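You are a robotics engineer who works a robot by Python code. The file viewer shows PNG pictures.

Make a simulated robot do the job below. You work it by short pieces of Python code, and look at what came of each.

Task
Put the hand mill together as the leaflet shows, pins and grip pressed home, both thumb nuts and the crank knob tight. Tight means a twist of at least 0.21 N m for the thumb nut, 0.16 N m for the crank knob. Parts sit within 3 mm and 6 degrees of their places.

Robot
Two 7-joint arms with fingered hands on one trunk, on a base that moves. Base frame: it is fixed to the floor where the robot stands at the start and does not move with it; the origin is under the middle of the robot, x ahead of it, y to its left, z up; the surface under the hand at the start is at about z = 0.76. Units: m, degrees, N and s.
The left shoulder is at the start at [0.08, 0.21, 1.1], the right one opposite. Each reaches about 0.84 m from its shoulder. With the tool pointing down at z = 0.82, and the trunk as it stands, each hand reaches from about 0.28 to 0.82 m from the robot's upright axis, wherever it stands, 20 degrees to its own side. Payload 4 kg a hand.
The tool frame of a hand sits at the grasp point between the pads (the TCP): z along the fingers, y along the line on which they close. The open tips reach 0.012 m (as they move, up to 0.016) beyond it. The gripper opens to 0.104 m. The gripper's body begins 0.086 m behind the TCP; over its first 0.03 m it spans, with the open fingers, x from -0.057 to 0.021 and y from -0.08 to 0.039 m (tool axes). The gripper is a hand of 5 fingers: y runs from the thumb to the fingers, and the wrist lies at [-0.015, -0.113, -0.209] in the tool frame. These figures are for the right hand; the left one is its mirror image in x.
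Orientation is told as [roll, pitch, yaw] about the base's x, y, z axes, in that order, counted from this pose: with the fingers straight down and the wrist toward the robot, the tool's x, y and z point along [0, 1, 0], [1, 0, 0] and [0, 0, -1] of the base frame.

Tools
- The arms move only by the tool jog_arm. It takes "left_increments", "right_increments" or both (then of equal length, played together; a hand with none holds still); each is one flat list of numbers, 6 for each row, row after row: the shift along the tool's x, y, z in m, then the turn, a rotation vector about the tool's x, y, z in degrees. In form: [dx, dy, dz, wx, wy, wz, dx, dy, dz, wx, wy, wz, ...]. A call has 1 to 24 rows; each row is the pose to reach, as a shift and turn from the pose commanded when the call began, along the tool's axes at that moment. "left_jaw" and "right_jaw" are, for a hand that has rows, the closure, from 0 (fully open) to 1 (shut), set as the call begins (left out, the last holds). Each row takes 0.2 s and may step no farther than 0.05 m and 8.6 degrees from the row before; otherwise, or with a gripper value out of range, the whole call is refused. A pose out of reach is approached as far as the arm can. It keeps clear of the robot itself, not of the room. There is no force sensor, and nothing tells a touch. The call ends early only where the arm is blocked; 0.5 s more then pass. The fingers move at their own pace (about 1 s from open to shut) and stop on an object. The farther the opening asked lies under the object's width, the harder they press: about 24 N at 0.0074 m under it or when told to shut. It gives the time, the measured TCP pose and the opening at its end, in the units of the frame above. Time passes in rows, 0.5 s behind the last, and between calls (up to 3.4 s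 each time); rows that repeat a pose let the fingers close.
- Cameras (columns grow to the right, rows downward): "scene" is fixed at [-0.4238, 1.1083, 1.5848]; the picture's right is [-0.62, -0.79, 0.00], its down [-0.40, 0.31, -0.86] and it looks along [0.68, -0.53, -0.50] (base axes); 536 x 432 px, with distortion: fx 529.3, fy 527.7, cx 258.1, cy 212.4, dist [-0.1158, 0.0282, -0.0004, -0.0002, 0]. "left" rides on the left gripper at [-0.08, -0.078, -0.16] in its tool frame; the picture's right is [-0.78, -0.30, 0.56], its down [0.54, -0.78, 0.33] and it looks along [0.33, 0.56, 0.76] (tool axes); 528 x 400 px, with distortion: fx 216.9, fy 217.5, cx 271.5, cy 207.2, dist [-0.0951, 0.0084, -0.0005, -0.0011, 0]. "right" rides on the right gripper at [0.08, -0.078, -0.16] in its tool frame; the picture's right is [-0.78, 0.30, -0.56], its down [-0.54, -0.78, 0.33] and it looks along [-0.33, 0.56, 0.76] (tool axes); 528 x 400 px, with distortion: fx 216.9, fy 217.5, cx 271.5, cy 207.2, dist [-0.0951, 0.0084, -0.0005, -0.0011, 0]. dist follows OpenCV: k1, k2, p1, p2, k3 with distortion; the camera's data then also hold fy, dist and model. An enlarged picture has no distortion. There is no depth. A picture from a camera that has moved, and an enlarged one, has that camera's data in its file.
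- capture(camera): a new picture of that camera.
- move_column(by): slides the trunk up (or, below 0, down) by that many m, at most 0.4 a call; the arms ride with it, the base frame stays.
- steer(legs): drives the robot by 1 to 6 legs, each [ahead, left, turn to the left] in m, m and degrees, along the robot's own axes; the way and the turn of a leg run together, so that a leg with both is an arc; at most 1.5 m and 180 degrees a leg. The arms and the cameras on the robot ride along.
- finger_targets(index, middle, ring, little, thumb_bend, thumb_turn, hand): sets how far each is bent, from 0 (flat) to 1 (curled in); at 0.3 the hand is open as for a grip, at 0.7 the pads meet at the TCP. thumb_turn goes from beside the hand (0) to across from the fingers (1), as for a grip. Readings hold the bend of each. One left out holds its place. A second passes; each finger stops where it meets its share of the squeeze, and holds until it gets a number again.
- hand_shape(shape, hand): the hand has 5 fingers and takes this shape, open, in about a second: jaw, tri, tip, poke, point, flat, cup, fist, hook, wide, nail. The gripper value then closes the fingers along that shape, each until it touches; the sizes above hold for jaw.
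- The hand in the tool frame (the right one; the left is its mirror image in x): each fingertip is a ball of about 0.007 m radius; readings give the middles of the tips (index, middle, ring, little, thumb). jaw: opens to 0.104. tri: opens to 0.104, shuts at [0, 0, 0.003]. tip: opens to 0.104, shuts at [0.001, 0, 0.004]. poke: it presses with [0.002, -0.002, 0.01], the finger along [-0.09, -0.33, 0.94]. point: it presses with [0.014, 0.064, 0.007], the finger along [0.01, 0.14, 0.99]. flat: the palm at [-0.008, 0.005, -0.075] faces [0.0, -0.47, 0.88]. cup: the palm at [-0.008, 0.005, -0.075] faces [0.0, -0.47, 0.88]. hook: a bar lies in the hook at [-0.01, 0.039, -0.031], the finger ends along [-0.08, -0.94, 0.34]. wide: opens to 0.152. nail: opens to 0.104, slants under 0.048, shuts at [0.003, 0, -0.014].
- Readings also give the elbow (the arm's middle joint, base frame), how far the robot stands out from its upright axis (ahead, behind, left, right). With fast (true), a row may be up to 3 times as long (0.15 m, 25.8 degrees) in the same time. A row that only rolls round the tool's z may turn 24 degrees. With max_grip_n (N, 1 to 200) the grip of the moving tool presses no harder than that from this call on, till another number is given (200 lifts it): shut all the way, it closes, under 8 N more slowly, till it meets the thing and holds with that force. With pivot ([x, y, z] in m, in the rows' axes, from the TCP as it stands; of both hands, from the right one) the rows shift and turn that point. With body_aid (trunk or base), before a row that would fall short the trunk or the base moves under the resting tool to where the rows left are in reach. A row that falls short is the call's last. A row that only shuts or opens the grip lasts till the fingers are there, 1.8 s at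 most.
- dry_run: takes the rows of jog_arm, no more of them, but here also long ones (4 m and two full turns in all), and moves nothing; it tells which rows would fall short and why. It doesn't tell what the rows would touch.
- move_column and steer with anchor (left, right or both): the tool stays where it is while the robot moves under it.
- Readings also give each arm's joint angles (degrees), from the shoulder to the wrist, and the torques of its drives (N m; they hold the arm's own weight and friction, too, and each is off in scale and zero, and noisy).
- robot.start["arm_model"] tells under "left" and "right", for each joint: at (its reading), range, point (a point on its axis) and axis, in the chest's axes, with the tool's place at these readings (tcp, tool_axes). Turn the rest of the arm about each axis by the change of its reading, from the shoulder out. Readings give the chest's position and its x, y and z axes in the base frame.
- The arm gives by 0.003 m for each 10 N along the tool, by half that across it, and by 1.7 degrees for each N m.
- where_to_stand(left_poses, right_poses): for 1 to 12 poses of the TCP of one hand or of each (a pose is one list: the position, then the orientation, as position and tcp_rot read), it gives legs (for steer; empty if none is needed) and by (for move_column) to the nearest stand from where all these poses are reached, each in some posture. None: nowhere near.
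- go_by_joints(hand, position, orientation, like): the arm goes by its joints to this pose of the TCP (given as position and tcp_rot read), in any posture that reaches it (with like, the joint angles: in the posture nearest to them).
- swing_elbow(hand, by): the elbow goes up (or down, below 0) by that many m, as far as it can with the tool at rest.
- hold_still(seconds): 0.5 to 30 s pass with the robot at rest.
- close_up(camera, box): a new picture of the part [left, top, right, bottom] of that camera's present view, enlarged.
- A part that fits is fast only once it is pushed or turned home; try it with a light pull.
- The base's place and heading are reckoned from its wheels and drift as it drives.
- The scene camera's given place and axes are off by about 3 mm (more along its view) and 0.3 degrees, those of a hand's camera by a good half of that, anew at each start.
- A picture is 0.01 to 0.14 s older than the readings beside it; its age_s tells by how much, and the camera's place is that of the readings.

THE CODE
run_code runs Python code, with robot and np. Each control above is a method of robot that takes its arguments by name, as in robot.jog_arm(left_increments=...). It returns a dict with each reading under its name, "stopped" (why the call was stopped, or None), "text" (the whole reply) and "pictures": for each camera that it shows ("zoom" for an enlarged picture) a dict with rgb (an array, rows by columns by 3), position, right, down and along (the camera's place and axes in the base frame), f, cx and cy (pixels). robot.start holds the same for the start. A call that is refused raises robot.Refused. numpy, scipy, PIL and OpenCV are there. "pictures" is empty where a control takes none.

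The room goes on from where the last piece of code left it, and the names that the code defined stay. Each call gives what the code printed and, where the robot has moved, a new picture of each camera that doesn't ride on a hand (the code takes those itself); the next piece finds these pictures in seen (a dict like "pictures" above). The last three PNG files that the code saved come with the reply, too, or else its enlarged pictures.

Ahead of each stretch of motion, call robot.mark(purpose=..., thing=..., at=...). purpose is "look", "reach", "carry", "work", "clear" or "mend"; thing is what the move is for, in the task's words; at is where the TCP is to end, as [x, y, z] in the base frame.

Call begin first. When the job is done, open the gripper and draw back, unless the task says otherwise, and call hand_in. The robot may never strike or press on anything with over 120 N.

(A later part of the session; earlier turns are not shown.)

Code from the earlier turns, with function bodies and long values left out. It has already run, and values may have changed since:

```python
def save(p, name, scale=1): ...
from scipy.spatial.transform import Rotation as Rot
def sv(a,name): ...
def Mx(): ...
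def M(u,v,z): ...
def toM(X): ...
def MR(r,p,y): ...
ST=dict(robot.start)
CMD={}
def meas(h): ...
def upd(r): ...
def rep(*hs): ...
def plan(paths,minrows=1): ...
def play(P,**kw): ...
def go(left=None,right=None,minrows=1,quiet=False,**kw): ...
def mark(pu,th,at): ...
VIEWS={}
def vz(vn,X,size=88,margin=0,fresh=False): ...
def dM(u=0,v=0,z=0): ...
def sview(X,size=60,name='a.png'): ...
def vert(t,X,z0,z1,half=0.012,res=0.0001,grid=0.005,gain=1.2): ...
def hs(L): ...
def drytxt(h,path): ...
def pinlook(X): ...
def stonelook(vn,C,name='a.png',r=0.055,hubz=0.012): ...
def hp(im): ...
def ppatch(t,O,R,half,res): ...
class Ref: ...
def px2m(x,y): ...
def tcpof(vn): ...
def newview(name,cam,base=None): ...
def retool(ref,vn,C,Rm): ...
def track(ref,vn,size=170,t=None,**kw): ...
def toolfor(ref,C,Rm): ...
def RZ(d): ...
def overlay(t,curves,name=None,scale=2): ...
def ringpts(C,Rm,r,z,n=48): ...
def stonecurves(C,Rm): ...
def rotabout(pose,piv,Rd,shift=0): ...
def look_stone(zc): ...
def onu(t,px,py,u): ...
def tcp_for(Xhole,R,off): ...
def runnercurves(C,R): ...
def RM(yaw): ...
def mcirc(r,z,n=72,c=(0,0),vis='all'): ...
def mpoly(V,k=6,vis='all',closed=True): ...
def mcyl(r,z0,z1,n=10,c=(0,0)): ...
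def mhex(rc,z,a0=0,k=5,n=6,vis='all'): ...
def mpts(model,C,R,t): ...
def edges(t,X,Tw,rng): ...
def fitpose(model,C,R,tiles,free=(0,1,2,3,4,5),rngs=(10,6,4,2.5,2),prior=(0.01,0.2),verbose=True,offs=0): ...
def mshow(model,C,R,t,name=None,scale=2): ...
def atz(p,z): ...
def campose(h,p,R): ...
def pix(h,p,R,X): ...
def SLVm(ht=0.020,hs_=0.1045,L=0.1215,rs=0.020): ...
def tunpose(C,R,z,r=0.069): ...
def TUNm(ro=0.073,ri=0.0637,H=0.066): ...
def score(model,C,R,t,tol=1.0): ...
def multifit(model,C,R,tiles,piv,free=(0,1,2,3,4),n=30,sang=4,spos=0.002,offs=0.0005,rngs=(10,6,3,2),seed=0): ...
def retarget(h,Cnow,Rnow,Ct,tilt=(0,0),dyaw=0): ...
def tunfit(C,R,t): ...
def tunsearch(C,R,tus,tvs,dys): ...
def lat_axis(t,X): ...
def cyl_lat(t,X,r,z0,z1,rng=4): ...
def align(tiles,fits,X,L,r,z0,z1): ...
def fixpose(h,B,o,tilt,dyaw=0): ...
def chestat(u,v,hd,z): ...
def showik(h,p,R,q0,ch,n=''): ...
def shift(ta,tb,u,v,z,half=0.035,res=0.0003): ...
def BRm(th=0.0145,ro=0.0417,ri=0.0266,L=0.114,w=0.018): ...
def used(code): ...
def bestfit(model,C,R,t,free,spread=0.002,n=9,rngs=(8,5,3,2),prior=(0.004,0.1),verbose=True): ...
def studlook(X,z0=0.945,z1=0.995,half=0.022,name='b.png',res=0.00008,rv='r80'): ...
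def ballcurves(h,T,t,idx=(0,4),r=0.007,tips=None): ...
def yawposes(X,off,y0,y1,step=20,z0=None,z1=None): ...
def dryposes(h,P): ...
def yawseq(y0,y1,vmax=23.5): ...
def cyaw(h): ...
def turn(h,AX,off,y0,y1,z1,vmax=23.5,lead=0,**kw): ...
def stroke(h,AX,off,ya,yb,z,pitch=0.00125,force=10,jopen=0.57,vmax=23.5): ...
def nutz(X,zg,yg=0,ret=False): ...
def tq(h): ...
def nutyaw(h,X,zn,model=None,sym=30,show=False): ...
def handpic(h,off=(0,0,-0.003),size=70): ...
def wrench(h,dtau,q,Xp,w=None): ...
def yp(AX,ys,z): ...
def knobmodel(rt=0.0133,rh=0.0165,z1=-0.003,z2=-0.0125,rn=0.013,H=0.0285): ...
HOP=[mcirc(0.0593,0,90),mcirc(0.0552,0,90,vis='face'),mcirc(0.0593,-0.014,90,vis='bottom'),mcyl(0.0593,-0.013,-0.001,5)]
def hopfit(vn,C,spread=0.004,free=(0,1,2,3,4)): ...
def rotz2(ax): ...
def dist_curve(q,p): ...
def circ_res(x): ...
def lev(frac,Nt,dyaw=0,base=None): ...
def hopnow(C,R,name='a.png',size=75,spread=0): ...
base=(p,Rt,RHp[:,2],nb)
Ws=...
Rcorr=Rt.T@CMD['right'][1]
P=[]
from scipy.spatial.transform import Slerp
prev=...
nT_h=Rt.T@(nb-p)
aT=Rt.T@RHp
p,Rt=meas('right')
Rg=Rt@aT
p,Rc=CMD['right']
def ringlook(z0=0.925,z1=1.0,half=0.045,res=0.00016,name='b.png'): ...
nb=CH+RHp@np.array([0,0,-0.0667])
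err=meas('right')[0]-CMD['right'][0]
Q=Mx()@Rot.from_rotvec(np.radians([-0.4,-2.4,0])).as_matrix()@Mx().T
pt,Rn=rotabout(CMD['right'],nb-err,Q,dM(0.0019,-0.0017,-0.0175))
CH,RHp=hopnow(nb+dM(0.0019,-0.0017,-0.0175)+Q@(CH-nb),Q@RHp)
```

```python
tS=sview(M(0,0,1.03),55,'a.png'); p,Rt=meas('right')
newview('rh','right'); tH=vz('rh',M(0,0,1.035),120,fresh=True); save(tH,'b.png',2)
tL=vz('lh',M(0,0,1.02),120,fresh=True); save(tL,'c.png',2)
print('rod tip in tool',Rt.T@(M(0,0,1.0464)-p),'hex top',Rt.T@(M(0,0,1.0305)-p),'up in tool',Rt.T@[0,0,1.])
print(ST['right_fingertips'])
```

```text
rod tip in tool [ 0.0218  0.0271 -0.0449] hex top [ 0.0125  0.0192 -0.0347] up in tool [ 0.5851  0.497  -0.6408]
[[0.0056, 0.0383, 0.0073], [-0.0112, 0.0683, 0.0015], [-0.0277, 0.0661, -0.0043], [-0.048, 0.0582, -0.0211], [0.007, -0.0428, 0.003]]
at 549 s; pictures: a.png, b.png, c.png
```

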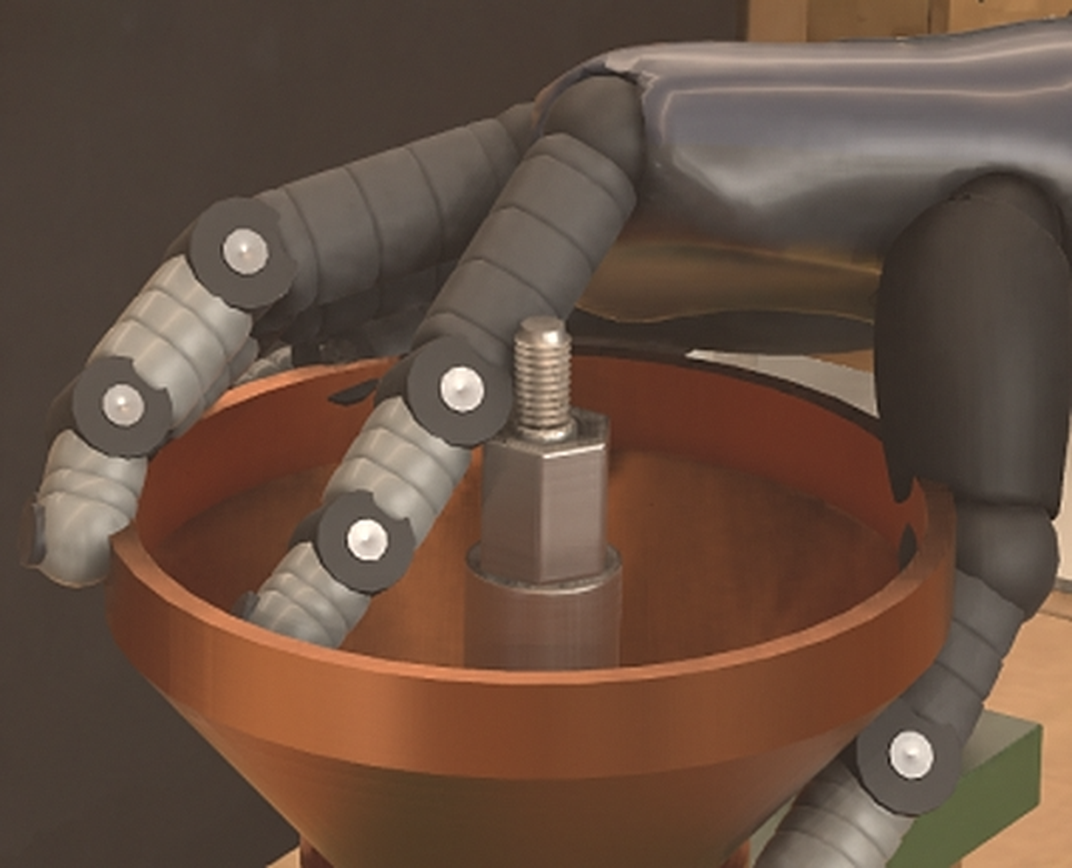

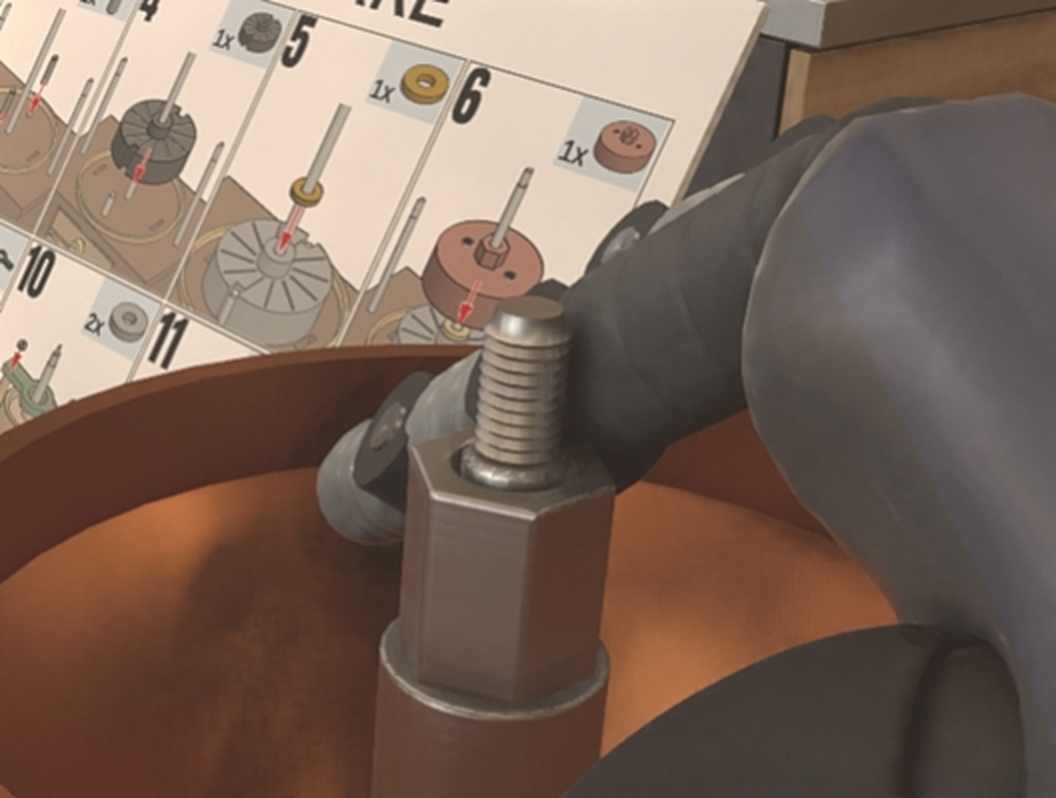

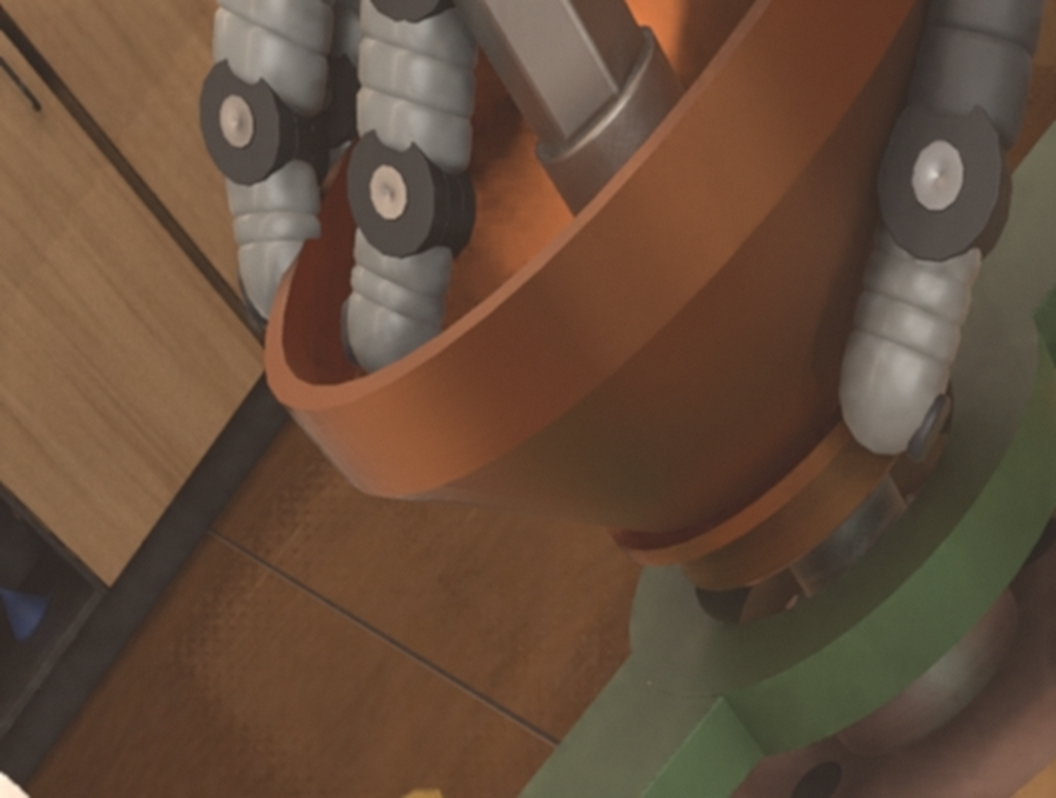

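```python
mark('mend','copper hopper',CMD['right'][0])
r=robot.finger_targets(index=0.365,hand='right'); upd(r); rep('right'); print(ST['right_fingertips'])
CH,RHp=hopnow(CH+dM(-0.001,-0.001,-0.002),RHp); sview(M(0,0,1.02),60,'c.png')
t1,t2=ringlook(0.925,0.985,0.04,0.00014)
```

```text
right M [-0.0089  0.0131  0.9872] rpyM [ 42.4 -29.6  30.1] errM mm [-1.4  0.2 -6. ] deg [ 0.2  0.2 -0. ] w 0.0766 fingers [0.36, 0.25, 0.25, 0.26, 0.58, 0.93]
    q [43.8, 41.5, -58.4, 105.2, 58.8, -46.0, 22.1] tau [-2.31, 7.2, 6.4, 5.52, 0.57, 1.4, -0.12]
t 549.8 stopped None chest [0.1444, -0.0348, 1.1176]
[[0.0046, 0.0485, 0.0061], [-0.0112, 0.0683, 0.0015], [-0.0289, 0.0667, -0.0037], [-0.0482, 0.0592, -0.0201], [0.0049, -0.0426, 0.0029]]
fit C [-0.0015  0.0022  1.0172] tilt(u,v)deg [-0.11  0.56] yaw -7.7 inl [0.58]
  score 0.58 tool C [ 0.0076  0.0157 -0.0278] axis [ 0.5921  0.4967 -0.6346] neck [-0.0013  0.0015  0.9505]
   index r 46.8 z -7.0;   middle r 63.0 z -3.6;   ring r 66.2 z -11.6;   little r 69.3 z -16.3;   thumb r 42.9 z -50.0;
e [array([-0.34, -0.94]), array([-0.85, -0.53])]
at 550 s; pictures: scene, a.png, c.png, b.png
```

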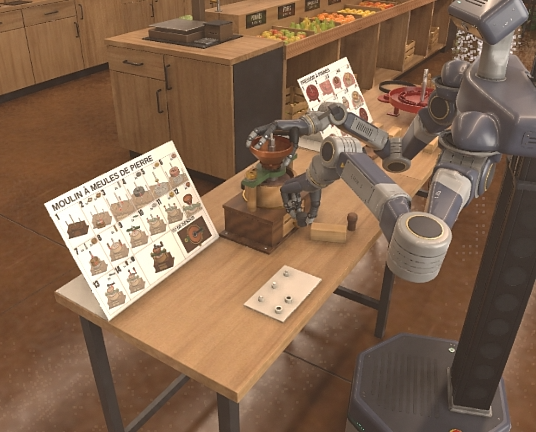

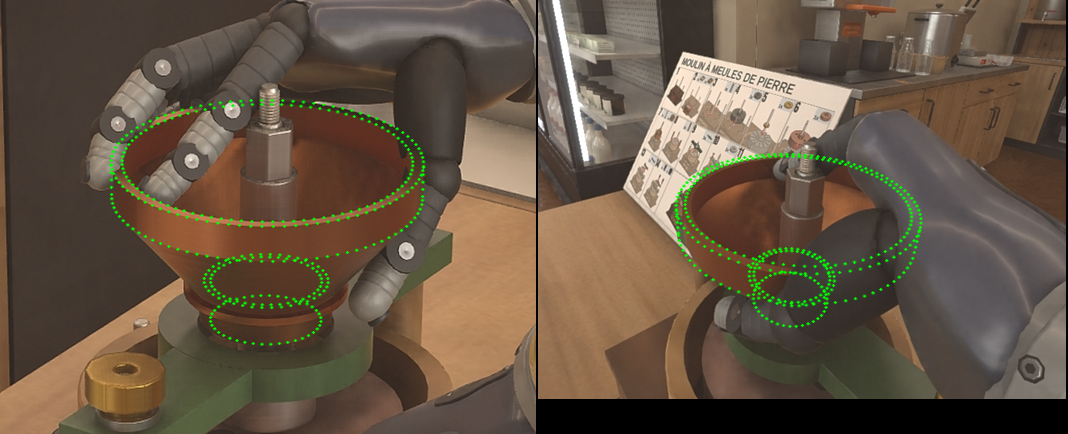

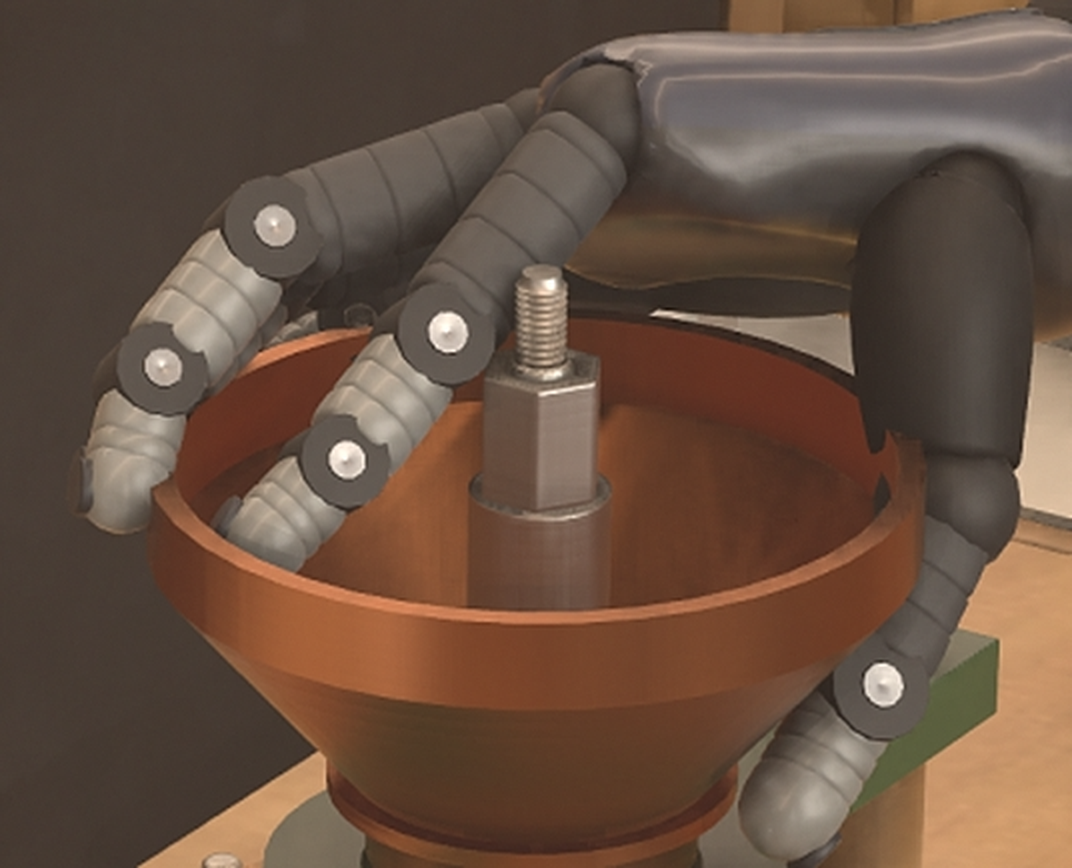

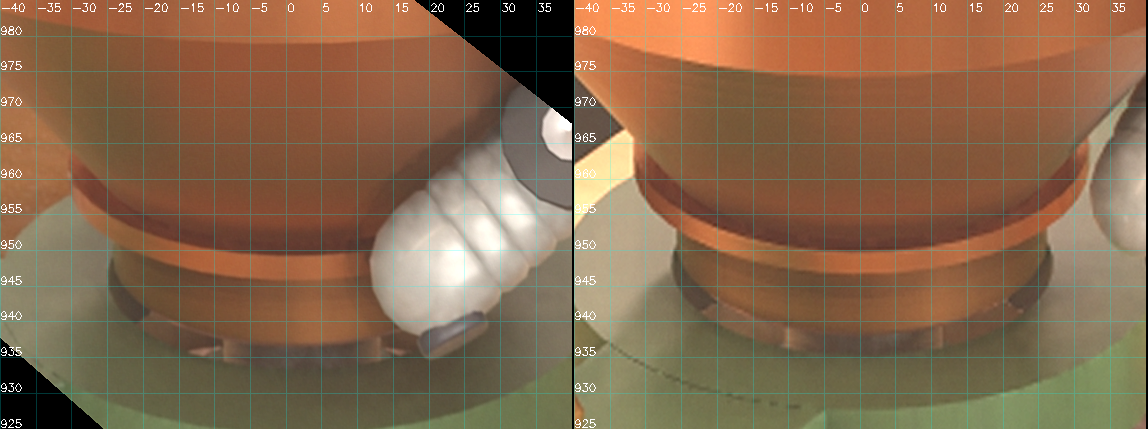

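```python
p,Rc=CMD['right']; pt=p+dM(0.0002,0,-0.0115)
mark('carry','copper hopper',pt)
r=go(right=[(pt,Rc,0.003,0)]); print(ST['right_fingertips'])
CH,RHp=hopnow(CH+dM(0,0,-0.011),RHp); sview(M(0,0,1.01),60,'c.png')
t1,t2=ringlook(0.925,0.985,0.04,0.00014)
```

```text
right M [-0.0024  0.0019  0.9812] rpyM [ 41.9 -29.9  29.6] errM mm [  4.8 -11.   -0.5] deg [-0.1 -0.3 -0.9] w 0.0767 fingers [0.35, 0.29, 0.32, 0.35, 0.56, 0.99]
    q [45.0, 40.6, -58.6, 104.8, 59.2, -45.7, 20.0] tau [-11.69, 2.99, -4.06, 6.19, 2.53, -0.56, 0.12]
t 551.0 stopped None chest [0.1465, -0.039, 1.1176]
[[0.0066, 0.0497, 0.0048], [-0.0137, 0.0607, 0.0024], [-0.0279, 0.0574, -0.0017], [-0.041, 0.0523, -0.0166], [-0.0009, -0.0421, 0.0033]]
fit C [-0.0024  0.0023  1.0103] tilt(u,v)deg [-1.51  3.63] yaw -7.6 inl [0.22]
  score 0.26 tool C [ 0.017   0.0147 -0.0185] axis [ 0.6255  0.5045 -0.5952] neck [-0.0007 -0.0019  0.9437]
   index r 43.2 z -2.7;   middle r 58.5 z -8.4;   ring r 62.1 z -16.5;   little r 66.7 z -18.4;   thumb r 35.1 z -52.8;
e [array([-0.33, -0.94]), array([-0.85, -0.53])]
at 557 s; pictures: scene, a.png, c.png, b.png
```

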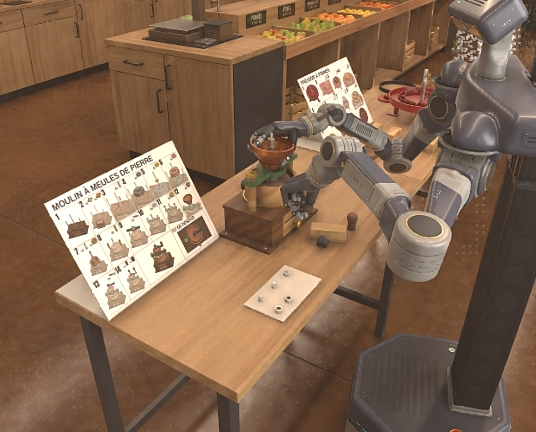

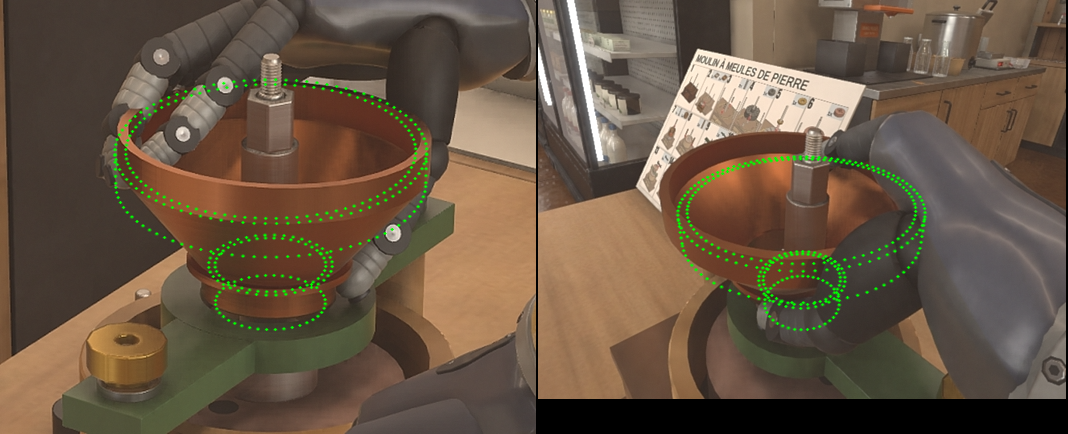

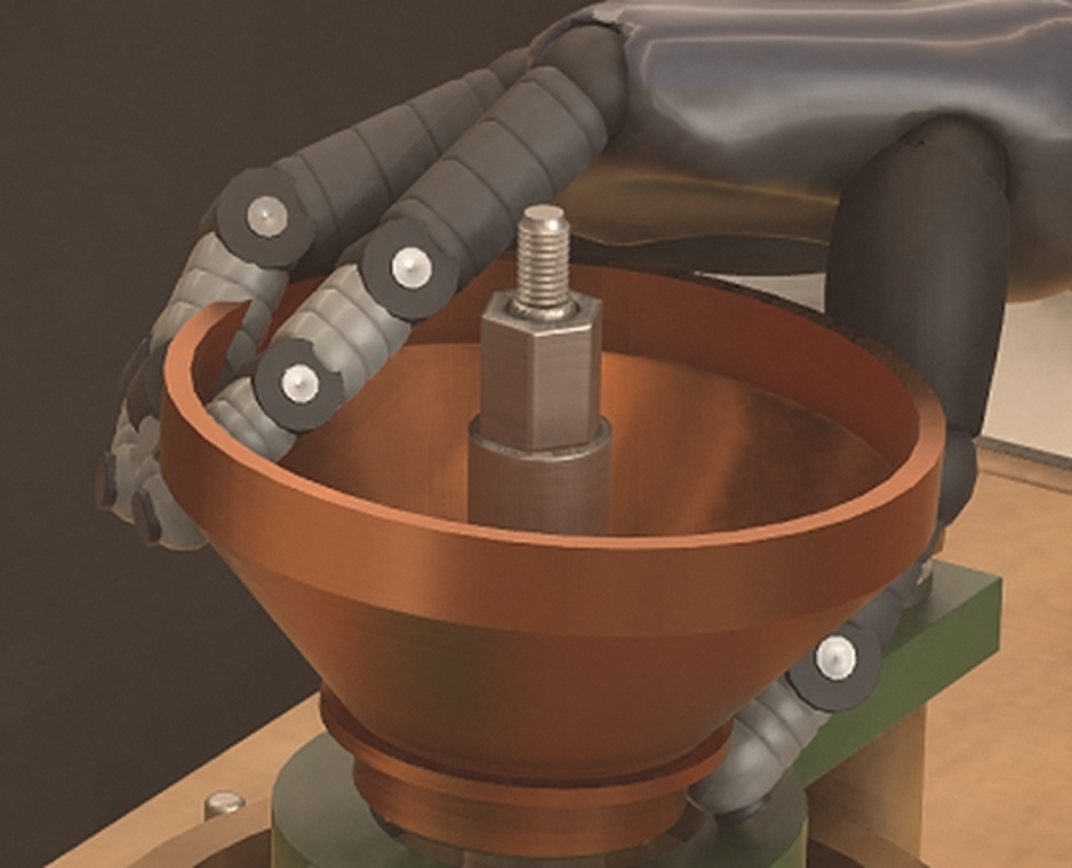

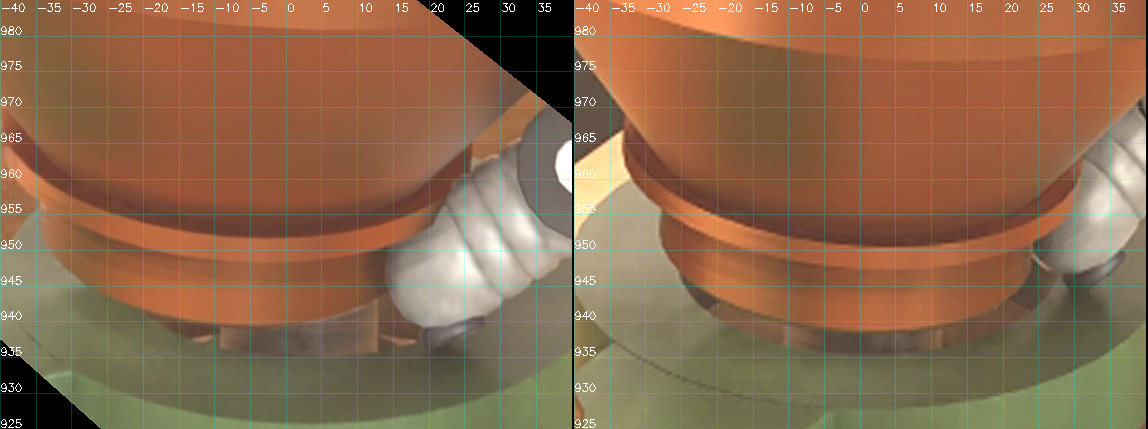

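```python
r=robot.hold_still(seconds=0.5); upd(r); rep(); print(ST['left_fingertips']); print(ST['right_fingertips'])
newview('l106','left'); save(VIEWS['l106']['base'],'a.png',2)
sview(M(-0.1,0,0.87),170,'b.png'); sview(M(0,0,0.99),70,'c.png');
```

```text
left M [-0.1882  0.1596  0.9291] rpyM [  0.1   0.3 -15. ] errM mm [ 1.8 -0.4 -0.9] deg [ 0.2  0.3 -0.1] w 0.0 tri [0.72, 0.74, 1.0, 1.0, 0.72, 1.0]
    q [67.9, 86.4, -82.2, 121.6, 77.8, -63.9, 21.6] tau [1.02, 9.54, 3.95, 0.2, -0.1, 0.45, -0.28]
right M [-0.0005  0.0062  0.9807] rpyM [ 41.9 -30.1  29.8] errM mm [ 6.7 -6.6 -1. ] deg [ 0.  -0.5 -0.6] w 0.0805 fingers [0.32, 0.34, 0.32, 0.35, 0.5, 1.0]
    q [44.7, 40.6, -58.6, 104.5, 59.3, -45.3, 19.8] tau [-8.78, 3.27, -3.05, 6.48, 2.3, -1.35, -0.05]
t 561.5 stopped None chest [0.1475, -0.0364, 1.1183]
[[-0.0089, -0.0009, 0.0021], [0.0102, -0.0037, -0.0011], [0.0248, -0.0044, -0.0659], [0.0374, -0.0058, -0.0699], [-0.0005, 0.0079, -0.002]]
[[0.0064, 0.0565, 0.0044], [-0.0147, 0.0525, 0.0038], [-0.0296, 0.0577, -0.0007], [-0.0426, 0.0531, -0.0169], [-0.0029, -0.0392, 0.0032]]
at 564 s; pictures: scene, a.png, b.png, c.png
```

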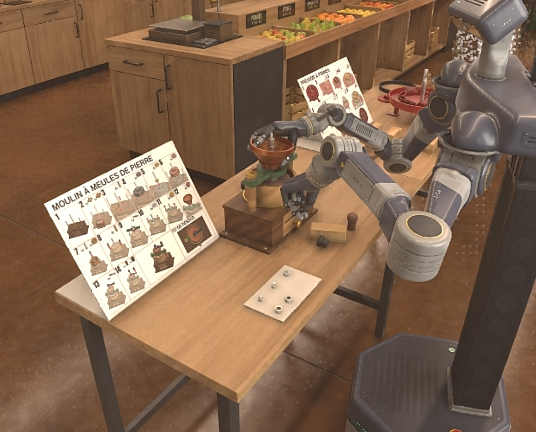

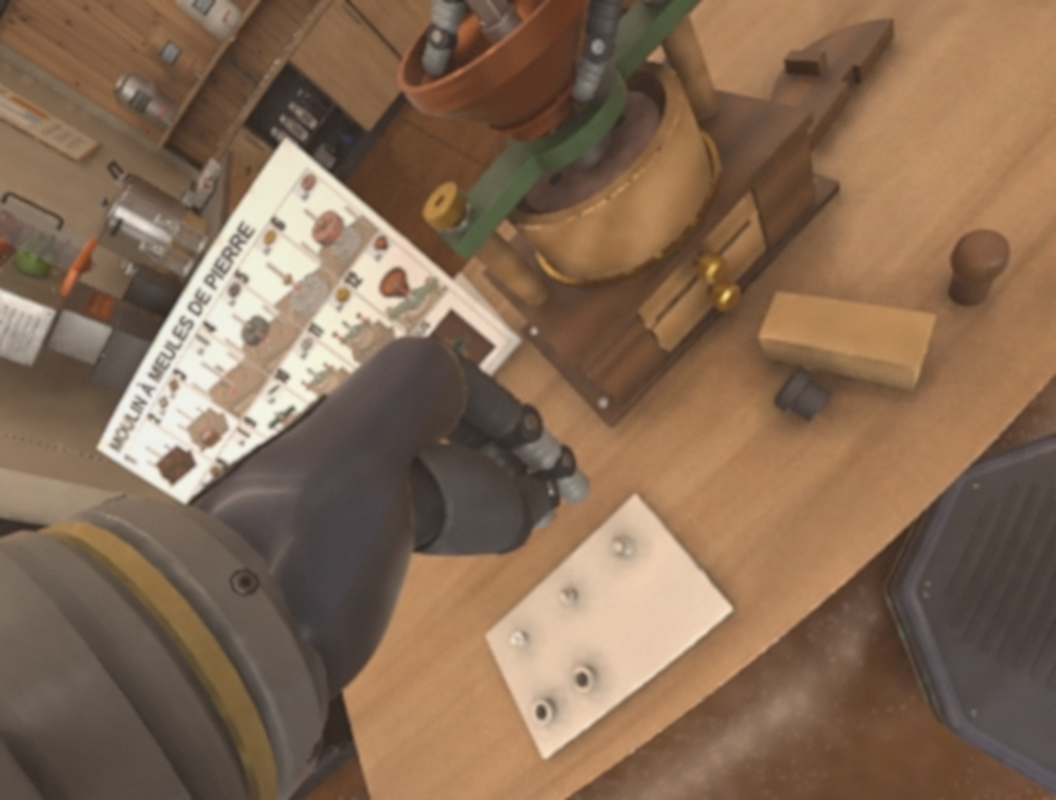

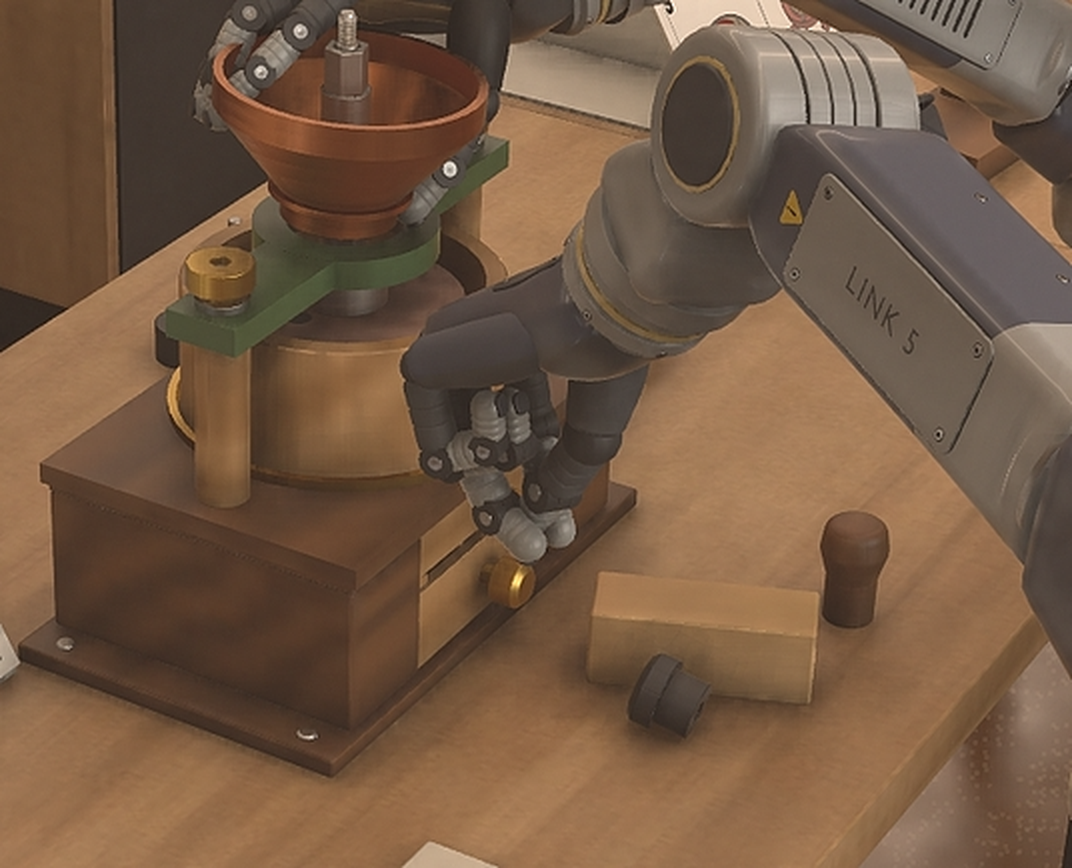

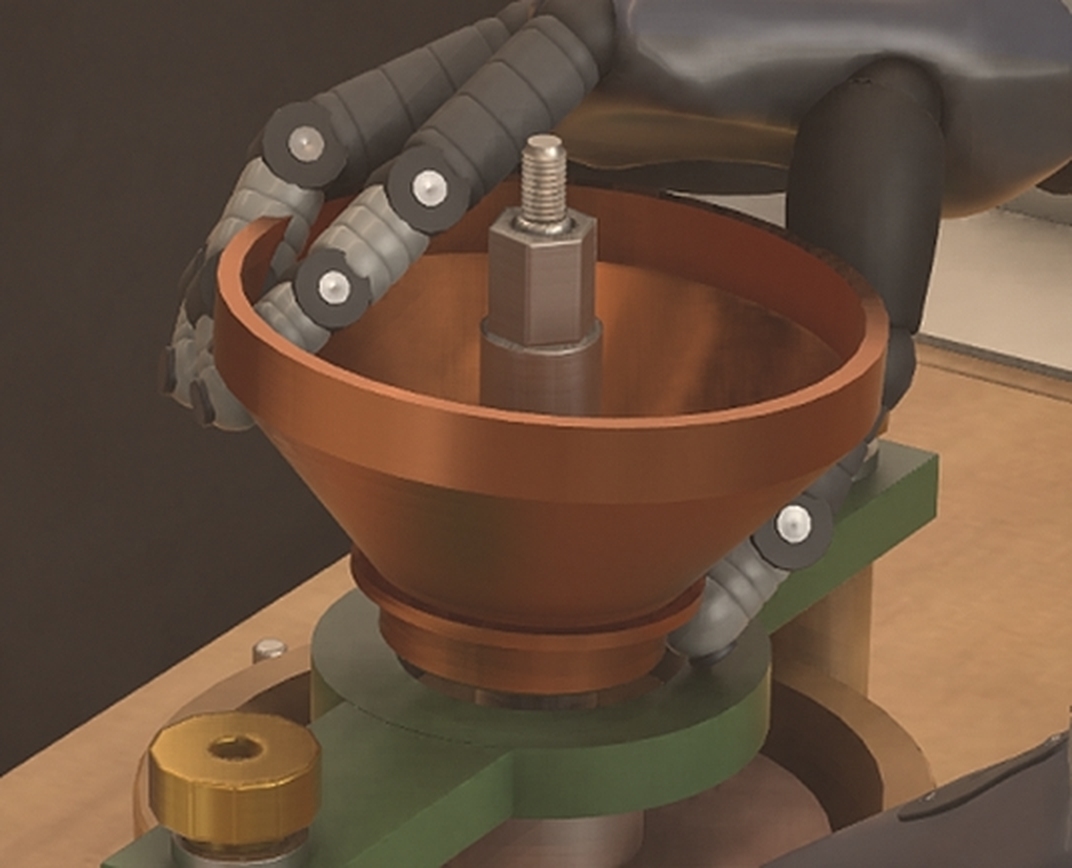

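```python
mark('mend','copper hopper',CMD['right'][0])
r=robot.finger_targets(index=0.35,middle=0.14,ring=0.14,little=0.14,thumb_bend=0.2,hand='right'); upd(r); rep('right'); print(ST['right_fingertips'])
sview(M(0,0,0.99),70,'c.png'); t1,t2=ringlook(0.925,0.985,0.04,0.00014)
newview('rh','right'); save(vz('rh',M(0,0,1.0),300,fresh=True),'a.png',2)
```

```text
right M [-0.0085  0.0125  0.9782] rpyM [ 42.4 -29.7  30.1] errM mm [-1.3 -0.3 -3.5] deg [ 0.2  0.1 -0. ] w 0.1156 fingers [0.28, 0.14, 0.13, 0.17, 0.15, 1.0]
    q [44.4, 39.8, -59.2, 104.6, 59.1, -45.1, 19.8] tau [-1.55, 6.13, 5.32, 5.11, 0.54, 1.08, -0.22]
t 566.0 stopped None chest [0.1445, -0.0355, 1.1184]
[[0.0069, 0.0626, 0.0011], [-0.011, 0.0876, -0.0036], [-0.03, 0.083, -0.0096], [-0.0482, 0.0659, -0.0257], [-0.0056, -0.0668, -0.0015]]
e [array([-0.34, -0.94]), array([-0.85, -0.53])]
at 566 s; pictures: scene, c.png, b.png, a.png
```

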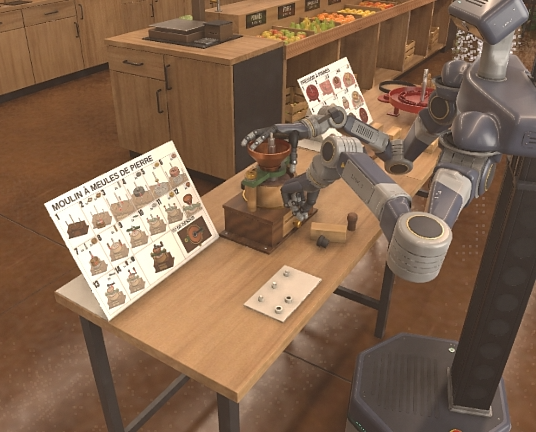

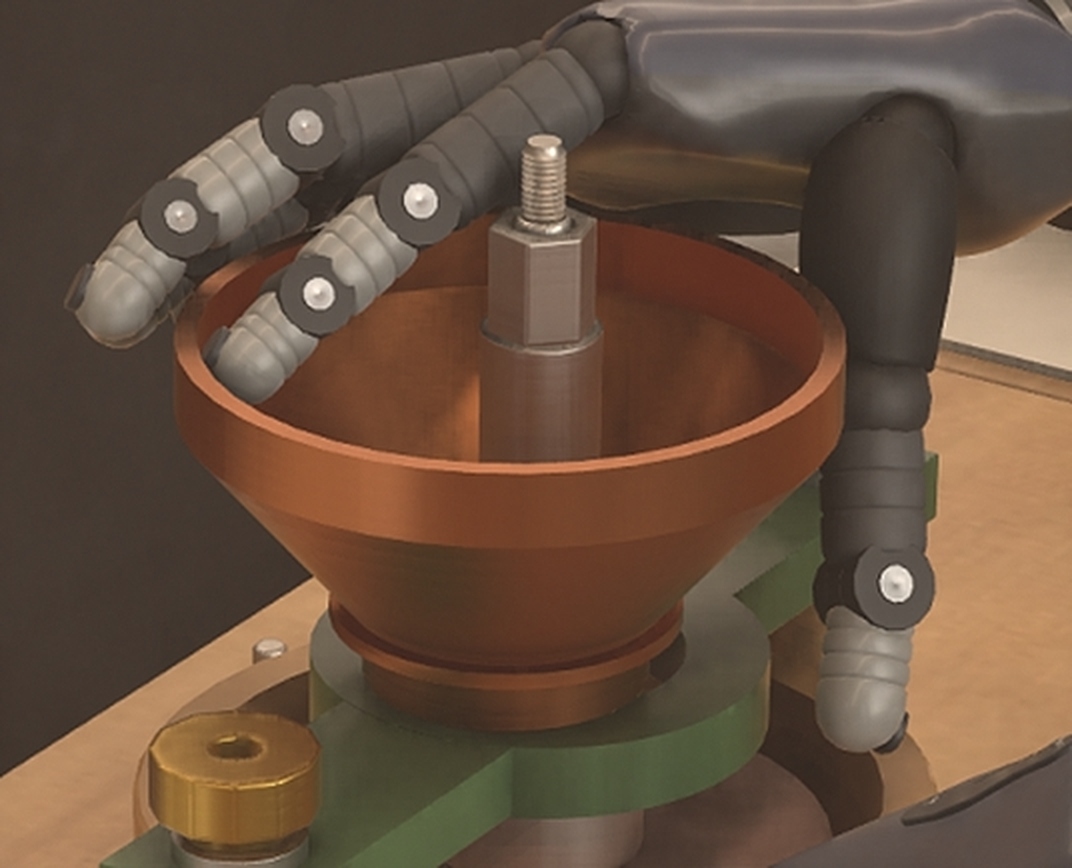

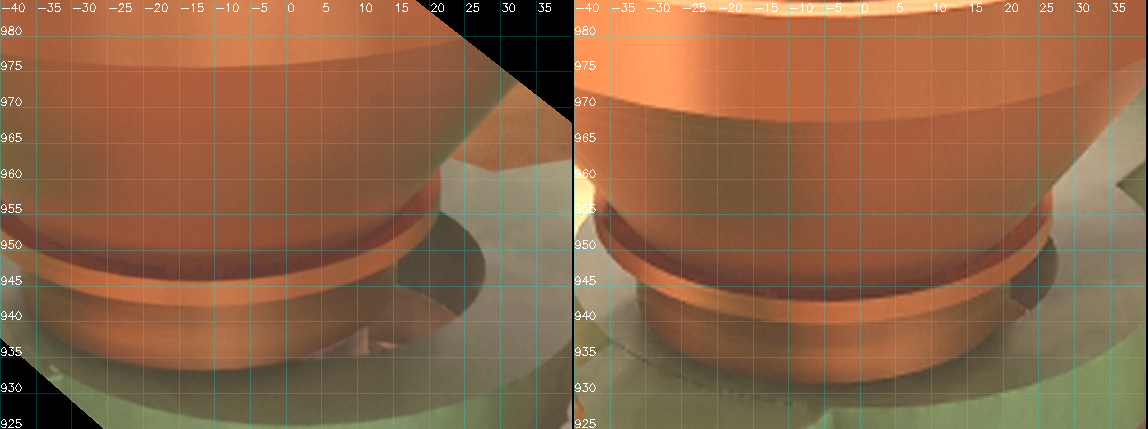

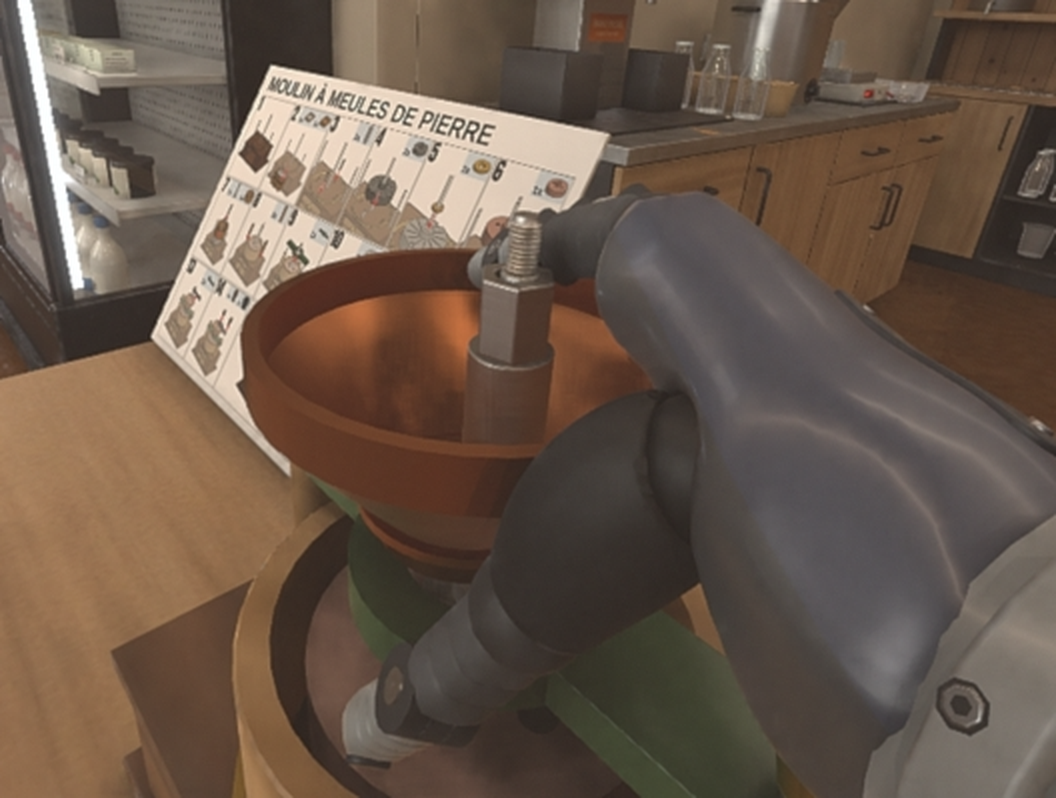

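```python
tS=sview(M(0,0.01,0.99),75,None)
f=bestfit(HOP,M(-0.001,0.011,1.0153),RM(0),tS,free=(0,1)); f=fitpose(HOP,*f,[tS],free=(0,1,3,4),rngs=(2,)); CH=f[0]
mshow(HOP,*f,tS,'a.png',2)
p,Rc=CMD['right']; RV=MR(0,0,88)
sl=Slerp([0,1],Rot.from_matrix([Rc,RV]))
pr=[(p+dM(-0.001,-0.001,0.014),Rc,0.007,0.003),(p+dM(-0.004,-0.001,0.075),sl(0.08).as_matrix(),0.018,0.015),(M(-0.002,0.008,1.085),sl(0.5).as_matrix(),0.02,0.015),(M(-0.004,0.006,1.05),RV,0.02,0)]
print(drytxt('right',pr)); P=plan({'right':pr})['right']; print(len(P))
tips=np.array(ST['right_fingertips'])
for pp,RR in P:
    X=(pp+dM(-0.001,0,-0.004)+tips@RR.T); L=(X-CH)@Mx()
    print(toM(pp).round(3),[(int(np.hypot(*l[:2])*1e3),int(l[2]*1e3)) for l in L])
```

```text
fit C [-0.0025  0.0134  1.0153] tilt(u,v)deg [0. 0.] yaw 0.0 inl [0.86]
fit C [-0.0026  0.0135  1.0153] tilt(u,v)deg [-0.02 -0.11] yaw -0.0 inl [0.89]
every row is in reach
23
[-0.008  0.012  0.989] [(47, 3), (73, 8), (77, 0), (77, -9), (62, -65)]
[-0.008  0.012  0.996] [(46, 10), (72, 15), (76, 6), (76, -2), (63, -58)]
[-0.009  0.012  1.012] [(46, 27), (71, 32), (75, 23), (75, 14), (64, -42)]
[-0.01   0.012  1.03 ] [(45, 44), (70, 50), (74, 41), (74, 33), (64, -23)]
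[-0.011  0.012  1.048] [(45, 61), (70, 67), (73, 59), (73, 52), (65, -6)]
[-0.011  0.012  1.058] [(46, 71), (70, 78), (73, 70), (72, 64), (65, 5)]
[-0.009  0.011  1.062] [(47, 74), (71, 81), (74, 74), (73, 69), (65, 10)]
[-0.008  0.011  1.066] [(48, 77), (72, 84), (75, 78), (73, 75), (65, 14)]
[-0.007  0.01   1.069] [(49, 79), (73, 87), (76, 82), (74, 79), (65, 19)]
[-0.006  0.01   1.073] [(50, 81), (75, 89), (77, 85), (74, 84), (66, 24)]
[-0.005  0.009  1.077] [(51, 83), (76, 91), (78, 88), (75, 89), (66, 30)]
[-0.004  0.009  1.08 ] [(52, 85), (77, 93), (78, 91), (76, 93), (67, 35)]
[-0.002  0.008  1.083] [(53, 86), (78, 94), (79, 93), (76, 97), (68, 40)]
[-0.002  0.008  1.082] [(53, 83), (78, 91), (79, 91), (76, 96), (69, 41)]
[-0.002  0.008  1.079] [(54, 78), (78, 85), (79, 86), (75, 92), (70, 40)]
[-0.003  0.007  1.075] [(54, 72), (79, 79), (79, 80), (75, 88), (71, 38)]
[-0.003  0.007  1.071] [(55, 65), (79, 73), (79, 75), (74, 84), (71, 37)]
[-0.003  0.007  1.068] [(55, 59), (79, 66), (80, 69), (74, 79), (72, 36)]
[-0.003  0.007  1.064] [(55, 53), (80, 60), (80, 63), (74, 75), (73, 35)]
[-0.003  0.007  1.06 ] [(55, 47), (80, 53), (80, 57), (74, 70), (73, 34)]
[-0.004  0.006  1.056] [(55, 40), (80, 46), (80, 51), (74, 65), (74, 33)]
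[-0.004  0.006  1.053] [(55, 34), (80, 39), (80, 44), (74, 60), (74, 32)]
[-0.004  0.006  1.05 ] [(55, 29), (80, 34), (80, 40), (74, 56), (74, 32)]
at 566 s; pictures: scene, a.png
```

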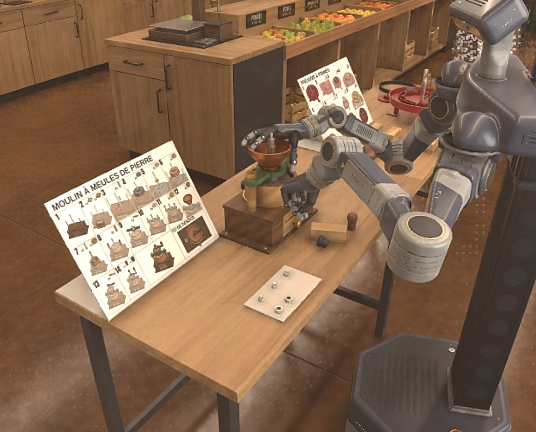

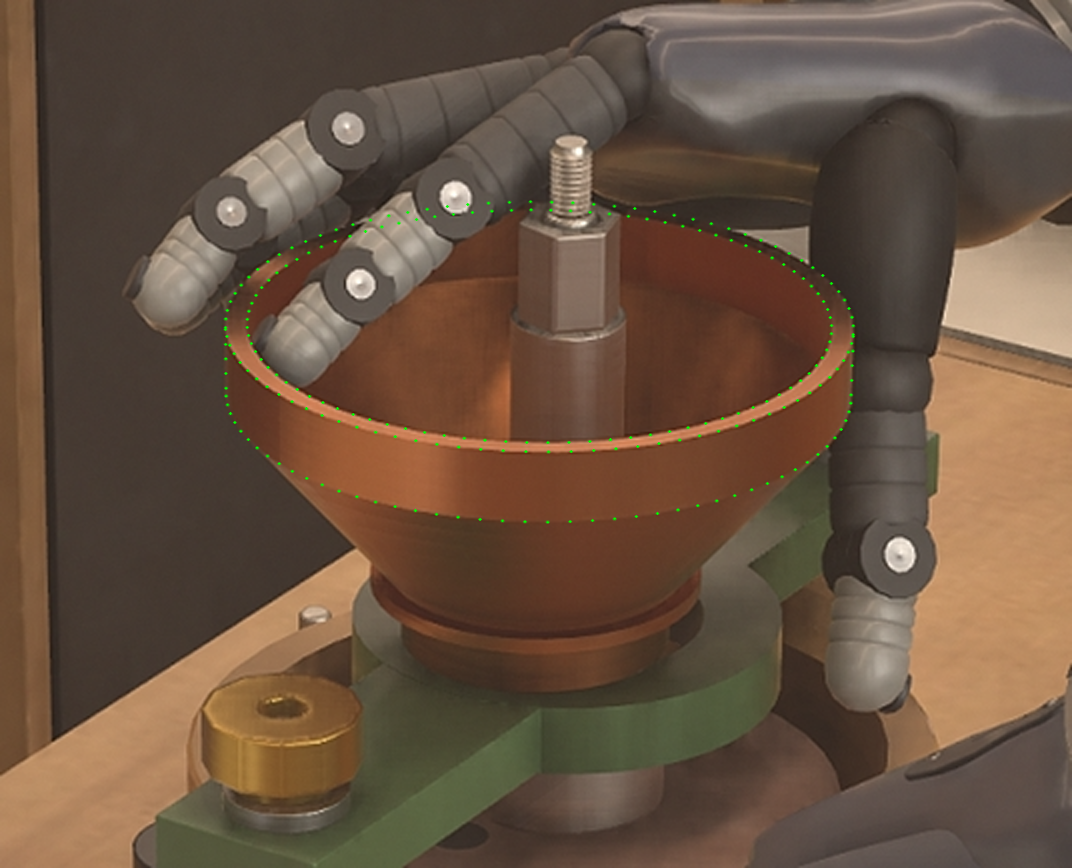

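```python
RV=MR(0,0,94); sl=Slerp([0,1],Rot.from_matrix([Rc,RV]))
CHm=M(-0.0015,0.0125,1.0153)
phv=atz(tcp_for(CHm,RV,np.array([-0.003,0.005,0])),1.052)
pr=[(p+dM(-0.001,-0.001,0.014),Rc,0.007,0.003),(p+dM(-0.004,-0.002,0.030),Rc,0.012,0.004),(p+dM(-0.011,-0.003,0.048),Rc,0.016,0.005),(p+dM(-0.012,-0.003,0.082),sl(0.08).as_matrix(),0.018,0.012),(M(-0.006,0.008,1.085),sl(0.5).as_matrix(),0.02,0.015),(phv+dM(0,0,0.004),RV,0.02,0)]
print(drytxt('right',pr)); P=plan({'right':pr})['right']; print(len(P))
for pp,RR in P[:9]:
    X=(pp+dM(-0.001,0,-0.004)+tips@RR.T); L=(X-CH)@Mx()
    print(toM(pp).round(3),[(int(np.hypot(*l[:2])*1e3),int(l[2]*1e3)) for l in L])
mark('mend','copper hopper',phv)
r=go(right=pr)
tS=sview(M(0,0.01,1.0),90,'a.png'); t1,t2=ringlook(0.925,0.985,0.04,0.00014)
```

```text
every row is in reach
25
[-0.008  0.012  0.989] [(47, 3), (73, 8), (77, 0), (77, -9), (62, -65)]
[-0.008  0.012  0.996] [(46, 10), (72, 15), (76, 6), (76, -2), (63, -58)]
[-0.011  0.011  1.008] [(44, 22), (69, 27), (74, 18), (74, 9), (65, -47)]
[-0.015  0.01   1.022] [(40, 36), (65, 41), (69, 32), (70, 23), (70, -33)]
[-0.019  0.01   1.038] [(38, 52), (62, 58), (66, 48), (66, 40), (73, -16)]
[-0.019  0.01   1.056] [(38, 70), (62, 75), (65, 67), (65, 60), (73, 1)]
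[-0.018  0.01   1.065] [(40, 78), (62, 85), (65, 77), (65, 71), (72, 11)]
[-0.017  0.009  1.068] [(42, 80), (64, 87), (67, 80), (66, 75), (71, 15)]
[-0.015  0.009  1.07 ] [(43, 82), (66, 89), (68, 83), (66, 79), (70, 18)]
right M [-0.0047  0.0055  1.0519] rpyM [ 0.2 -0.3 94.4] errM mm [-0.5 -1.8 -4.1] deg [0.3 0.2 0.4] w 0.1155 fingers [0.28, 0.14, 0.14, 0.14, 0.15, 1.0]
    q [20.8, 88.9, -54.7, 67.2, 93.4, -89.6, -28.5] tau [-1.75, 11.65, 7.29, 2.39, 0.68, 0.47, -0.14]
t 572.0 stopped None chest [0.1462, -0.0355, 1.1173]
e [array([-0.34, -0.94]), array([-0.85, -0.53])]
at 572 s; pictures: scene, a.png, b.png
```

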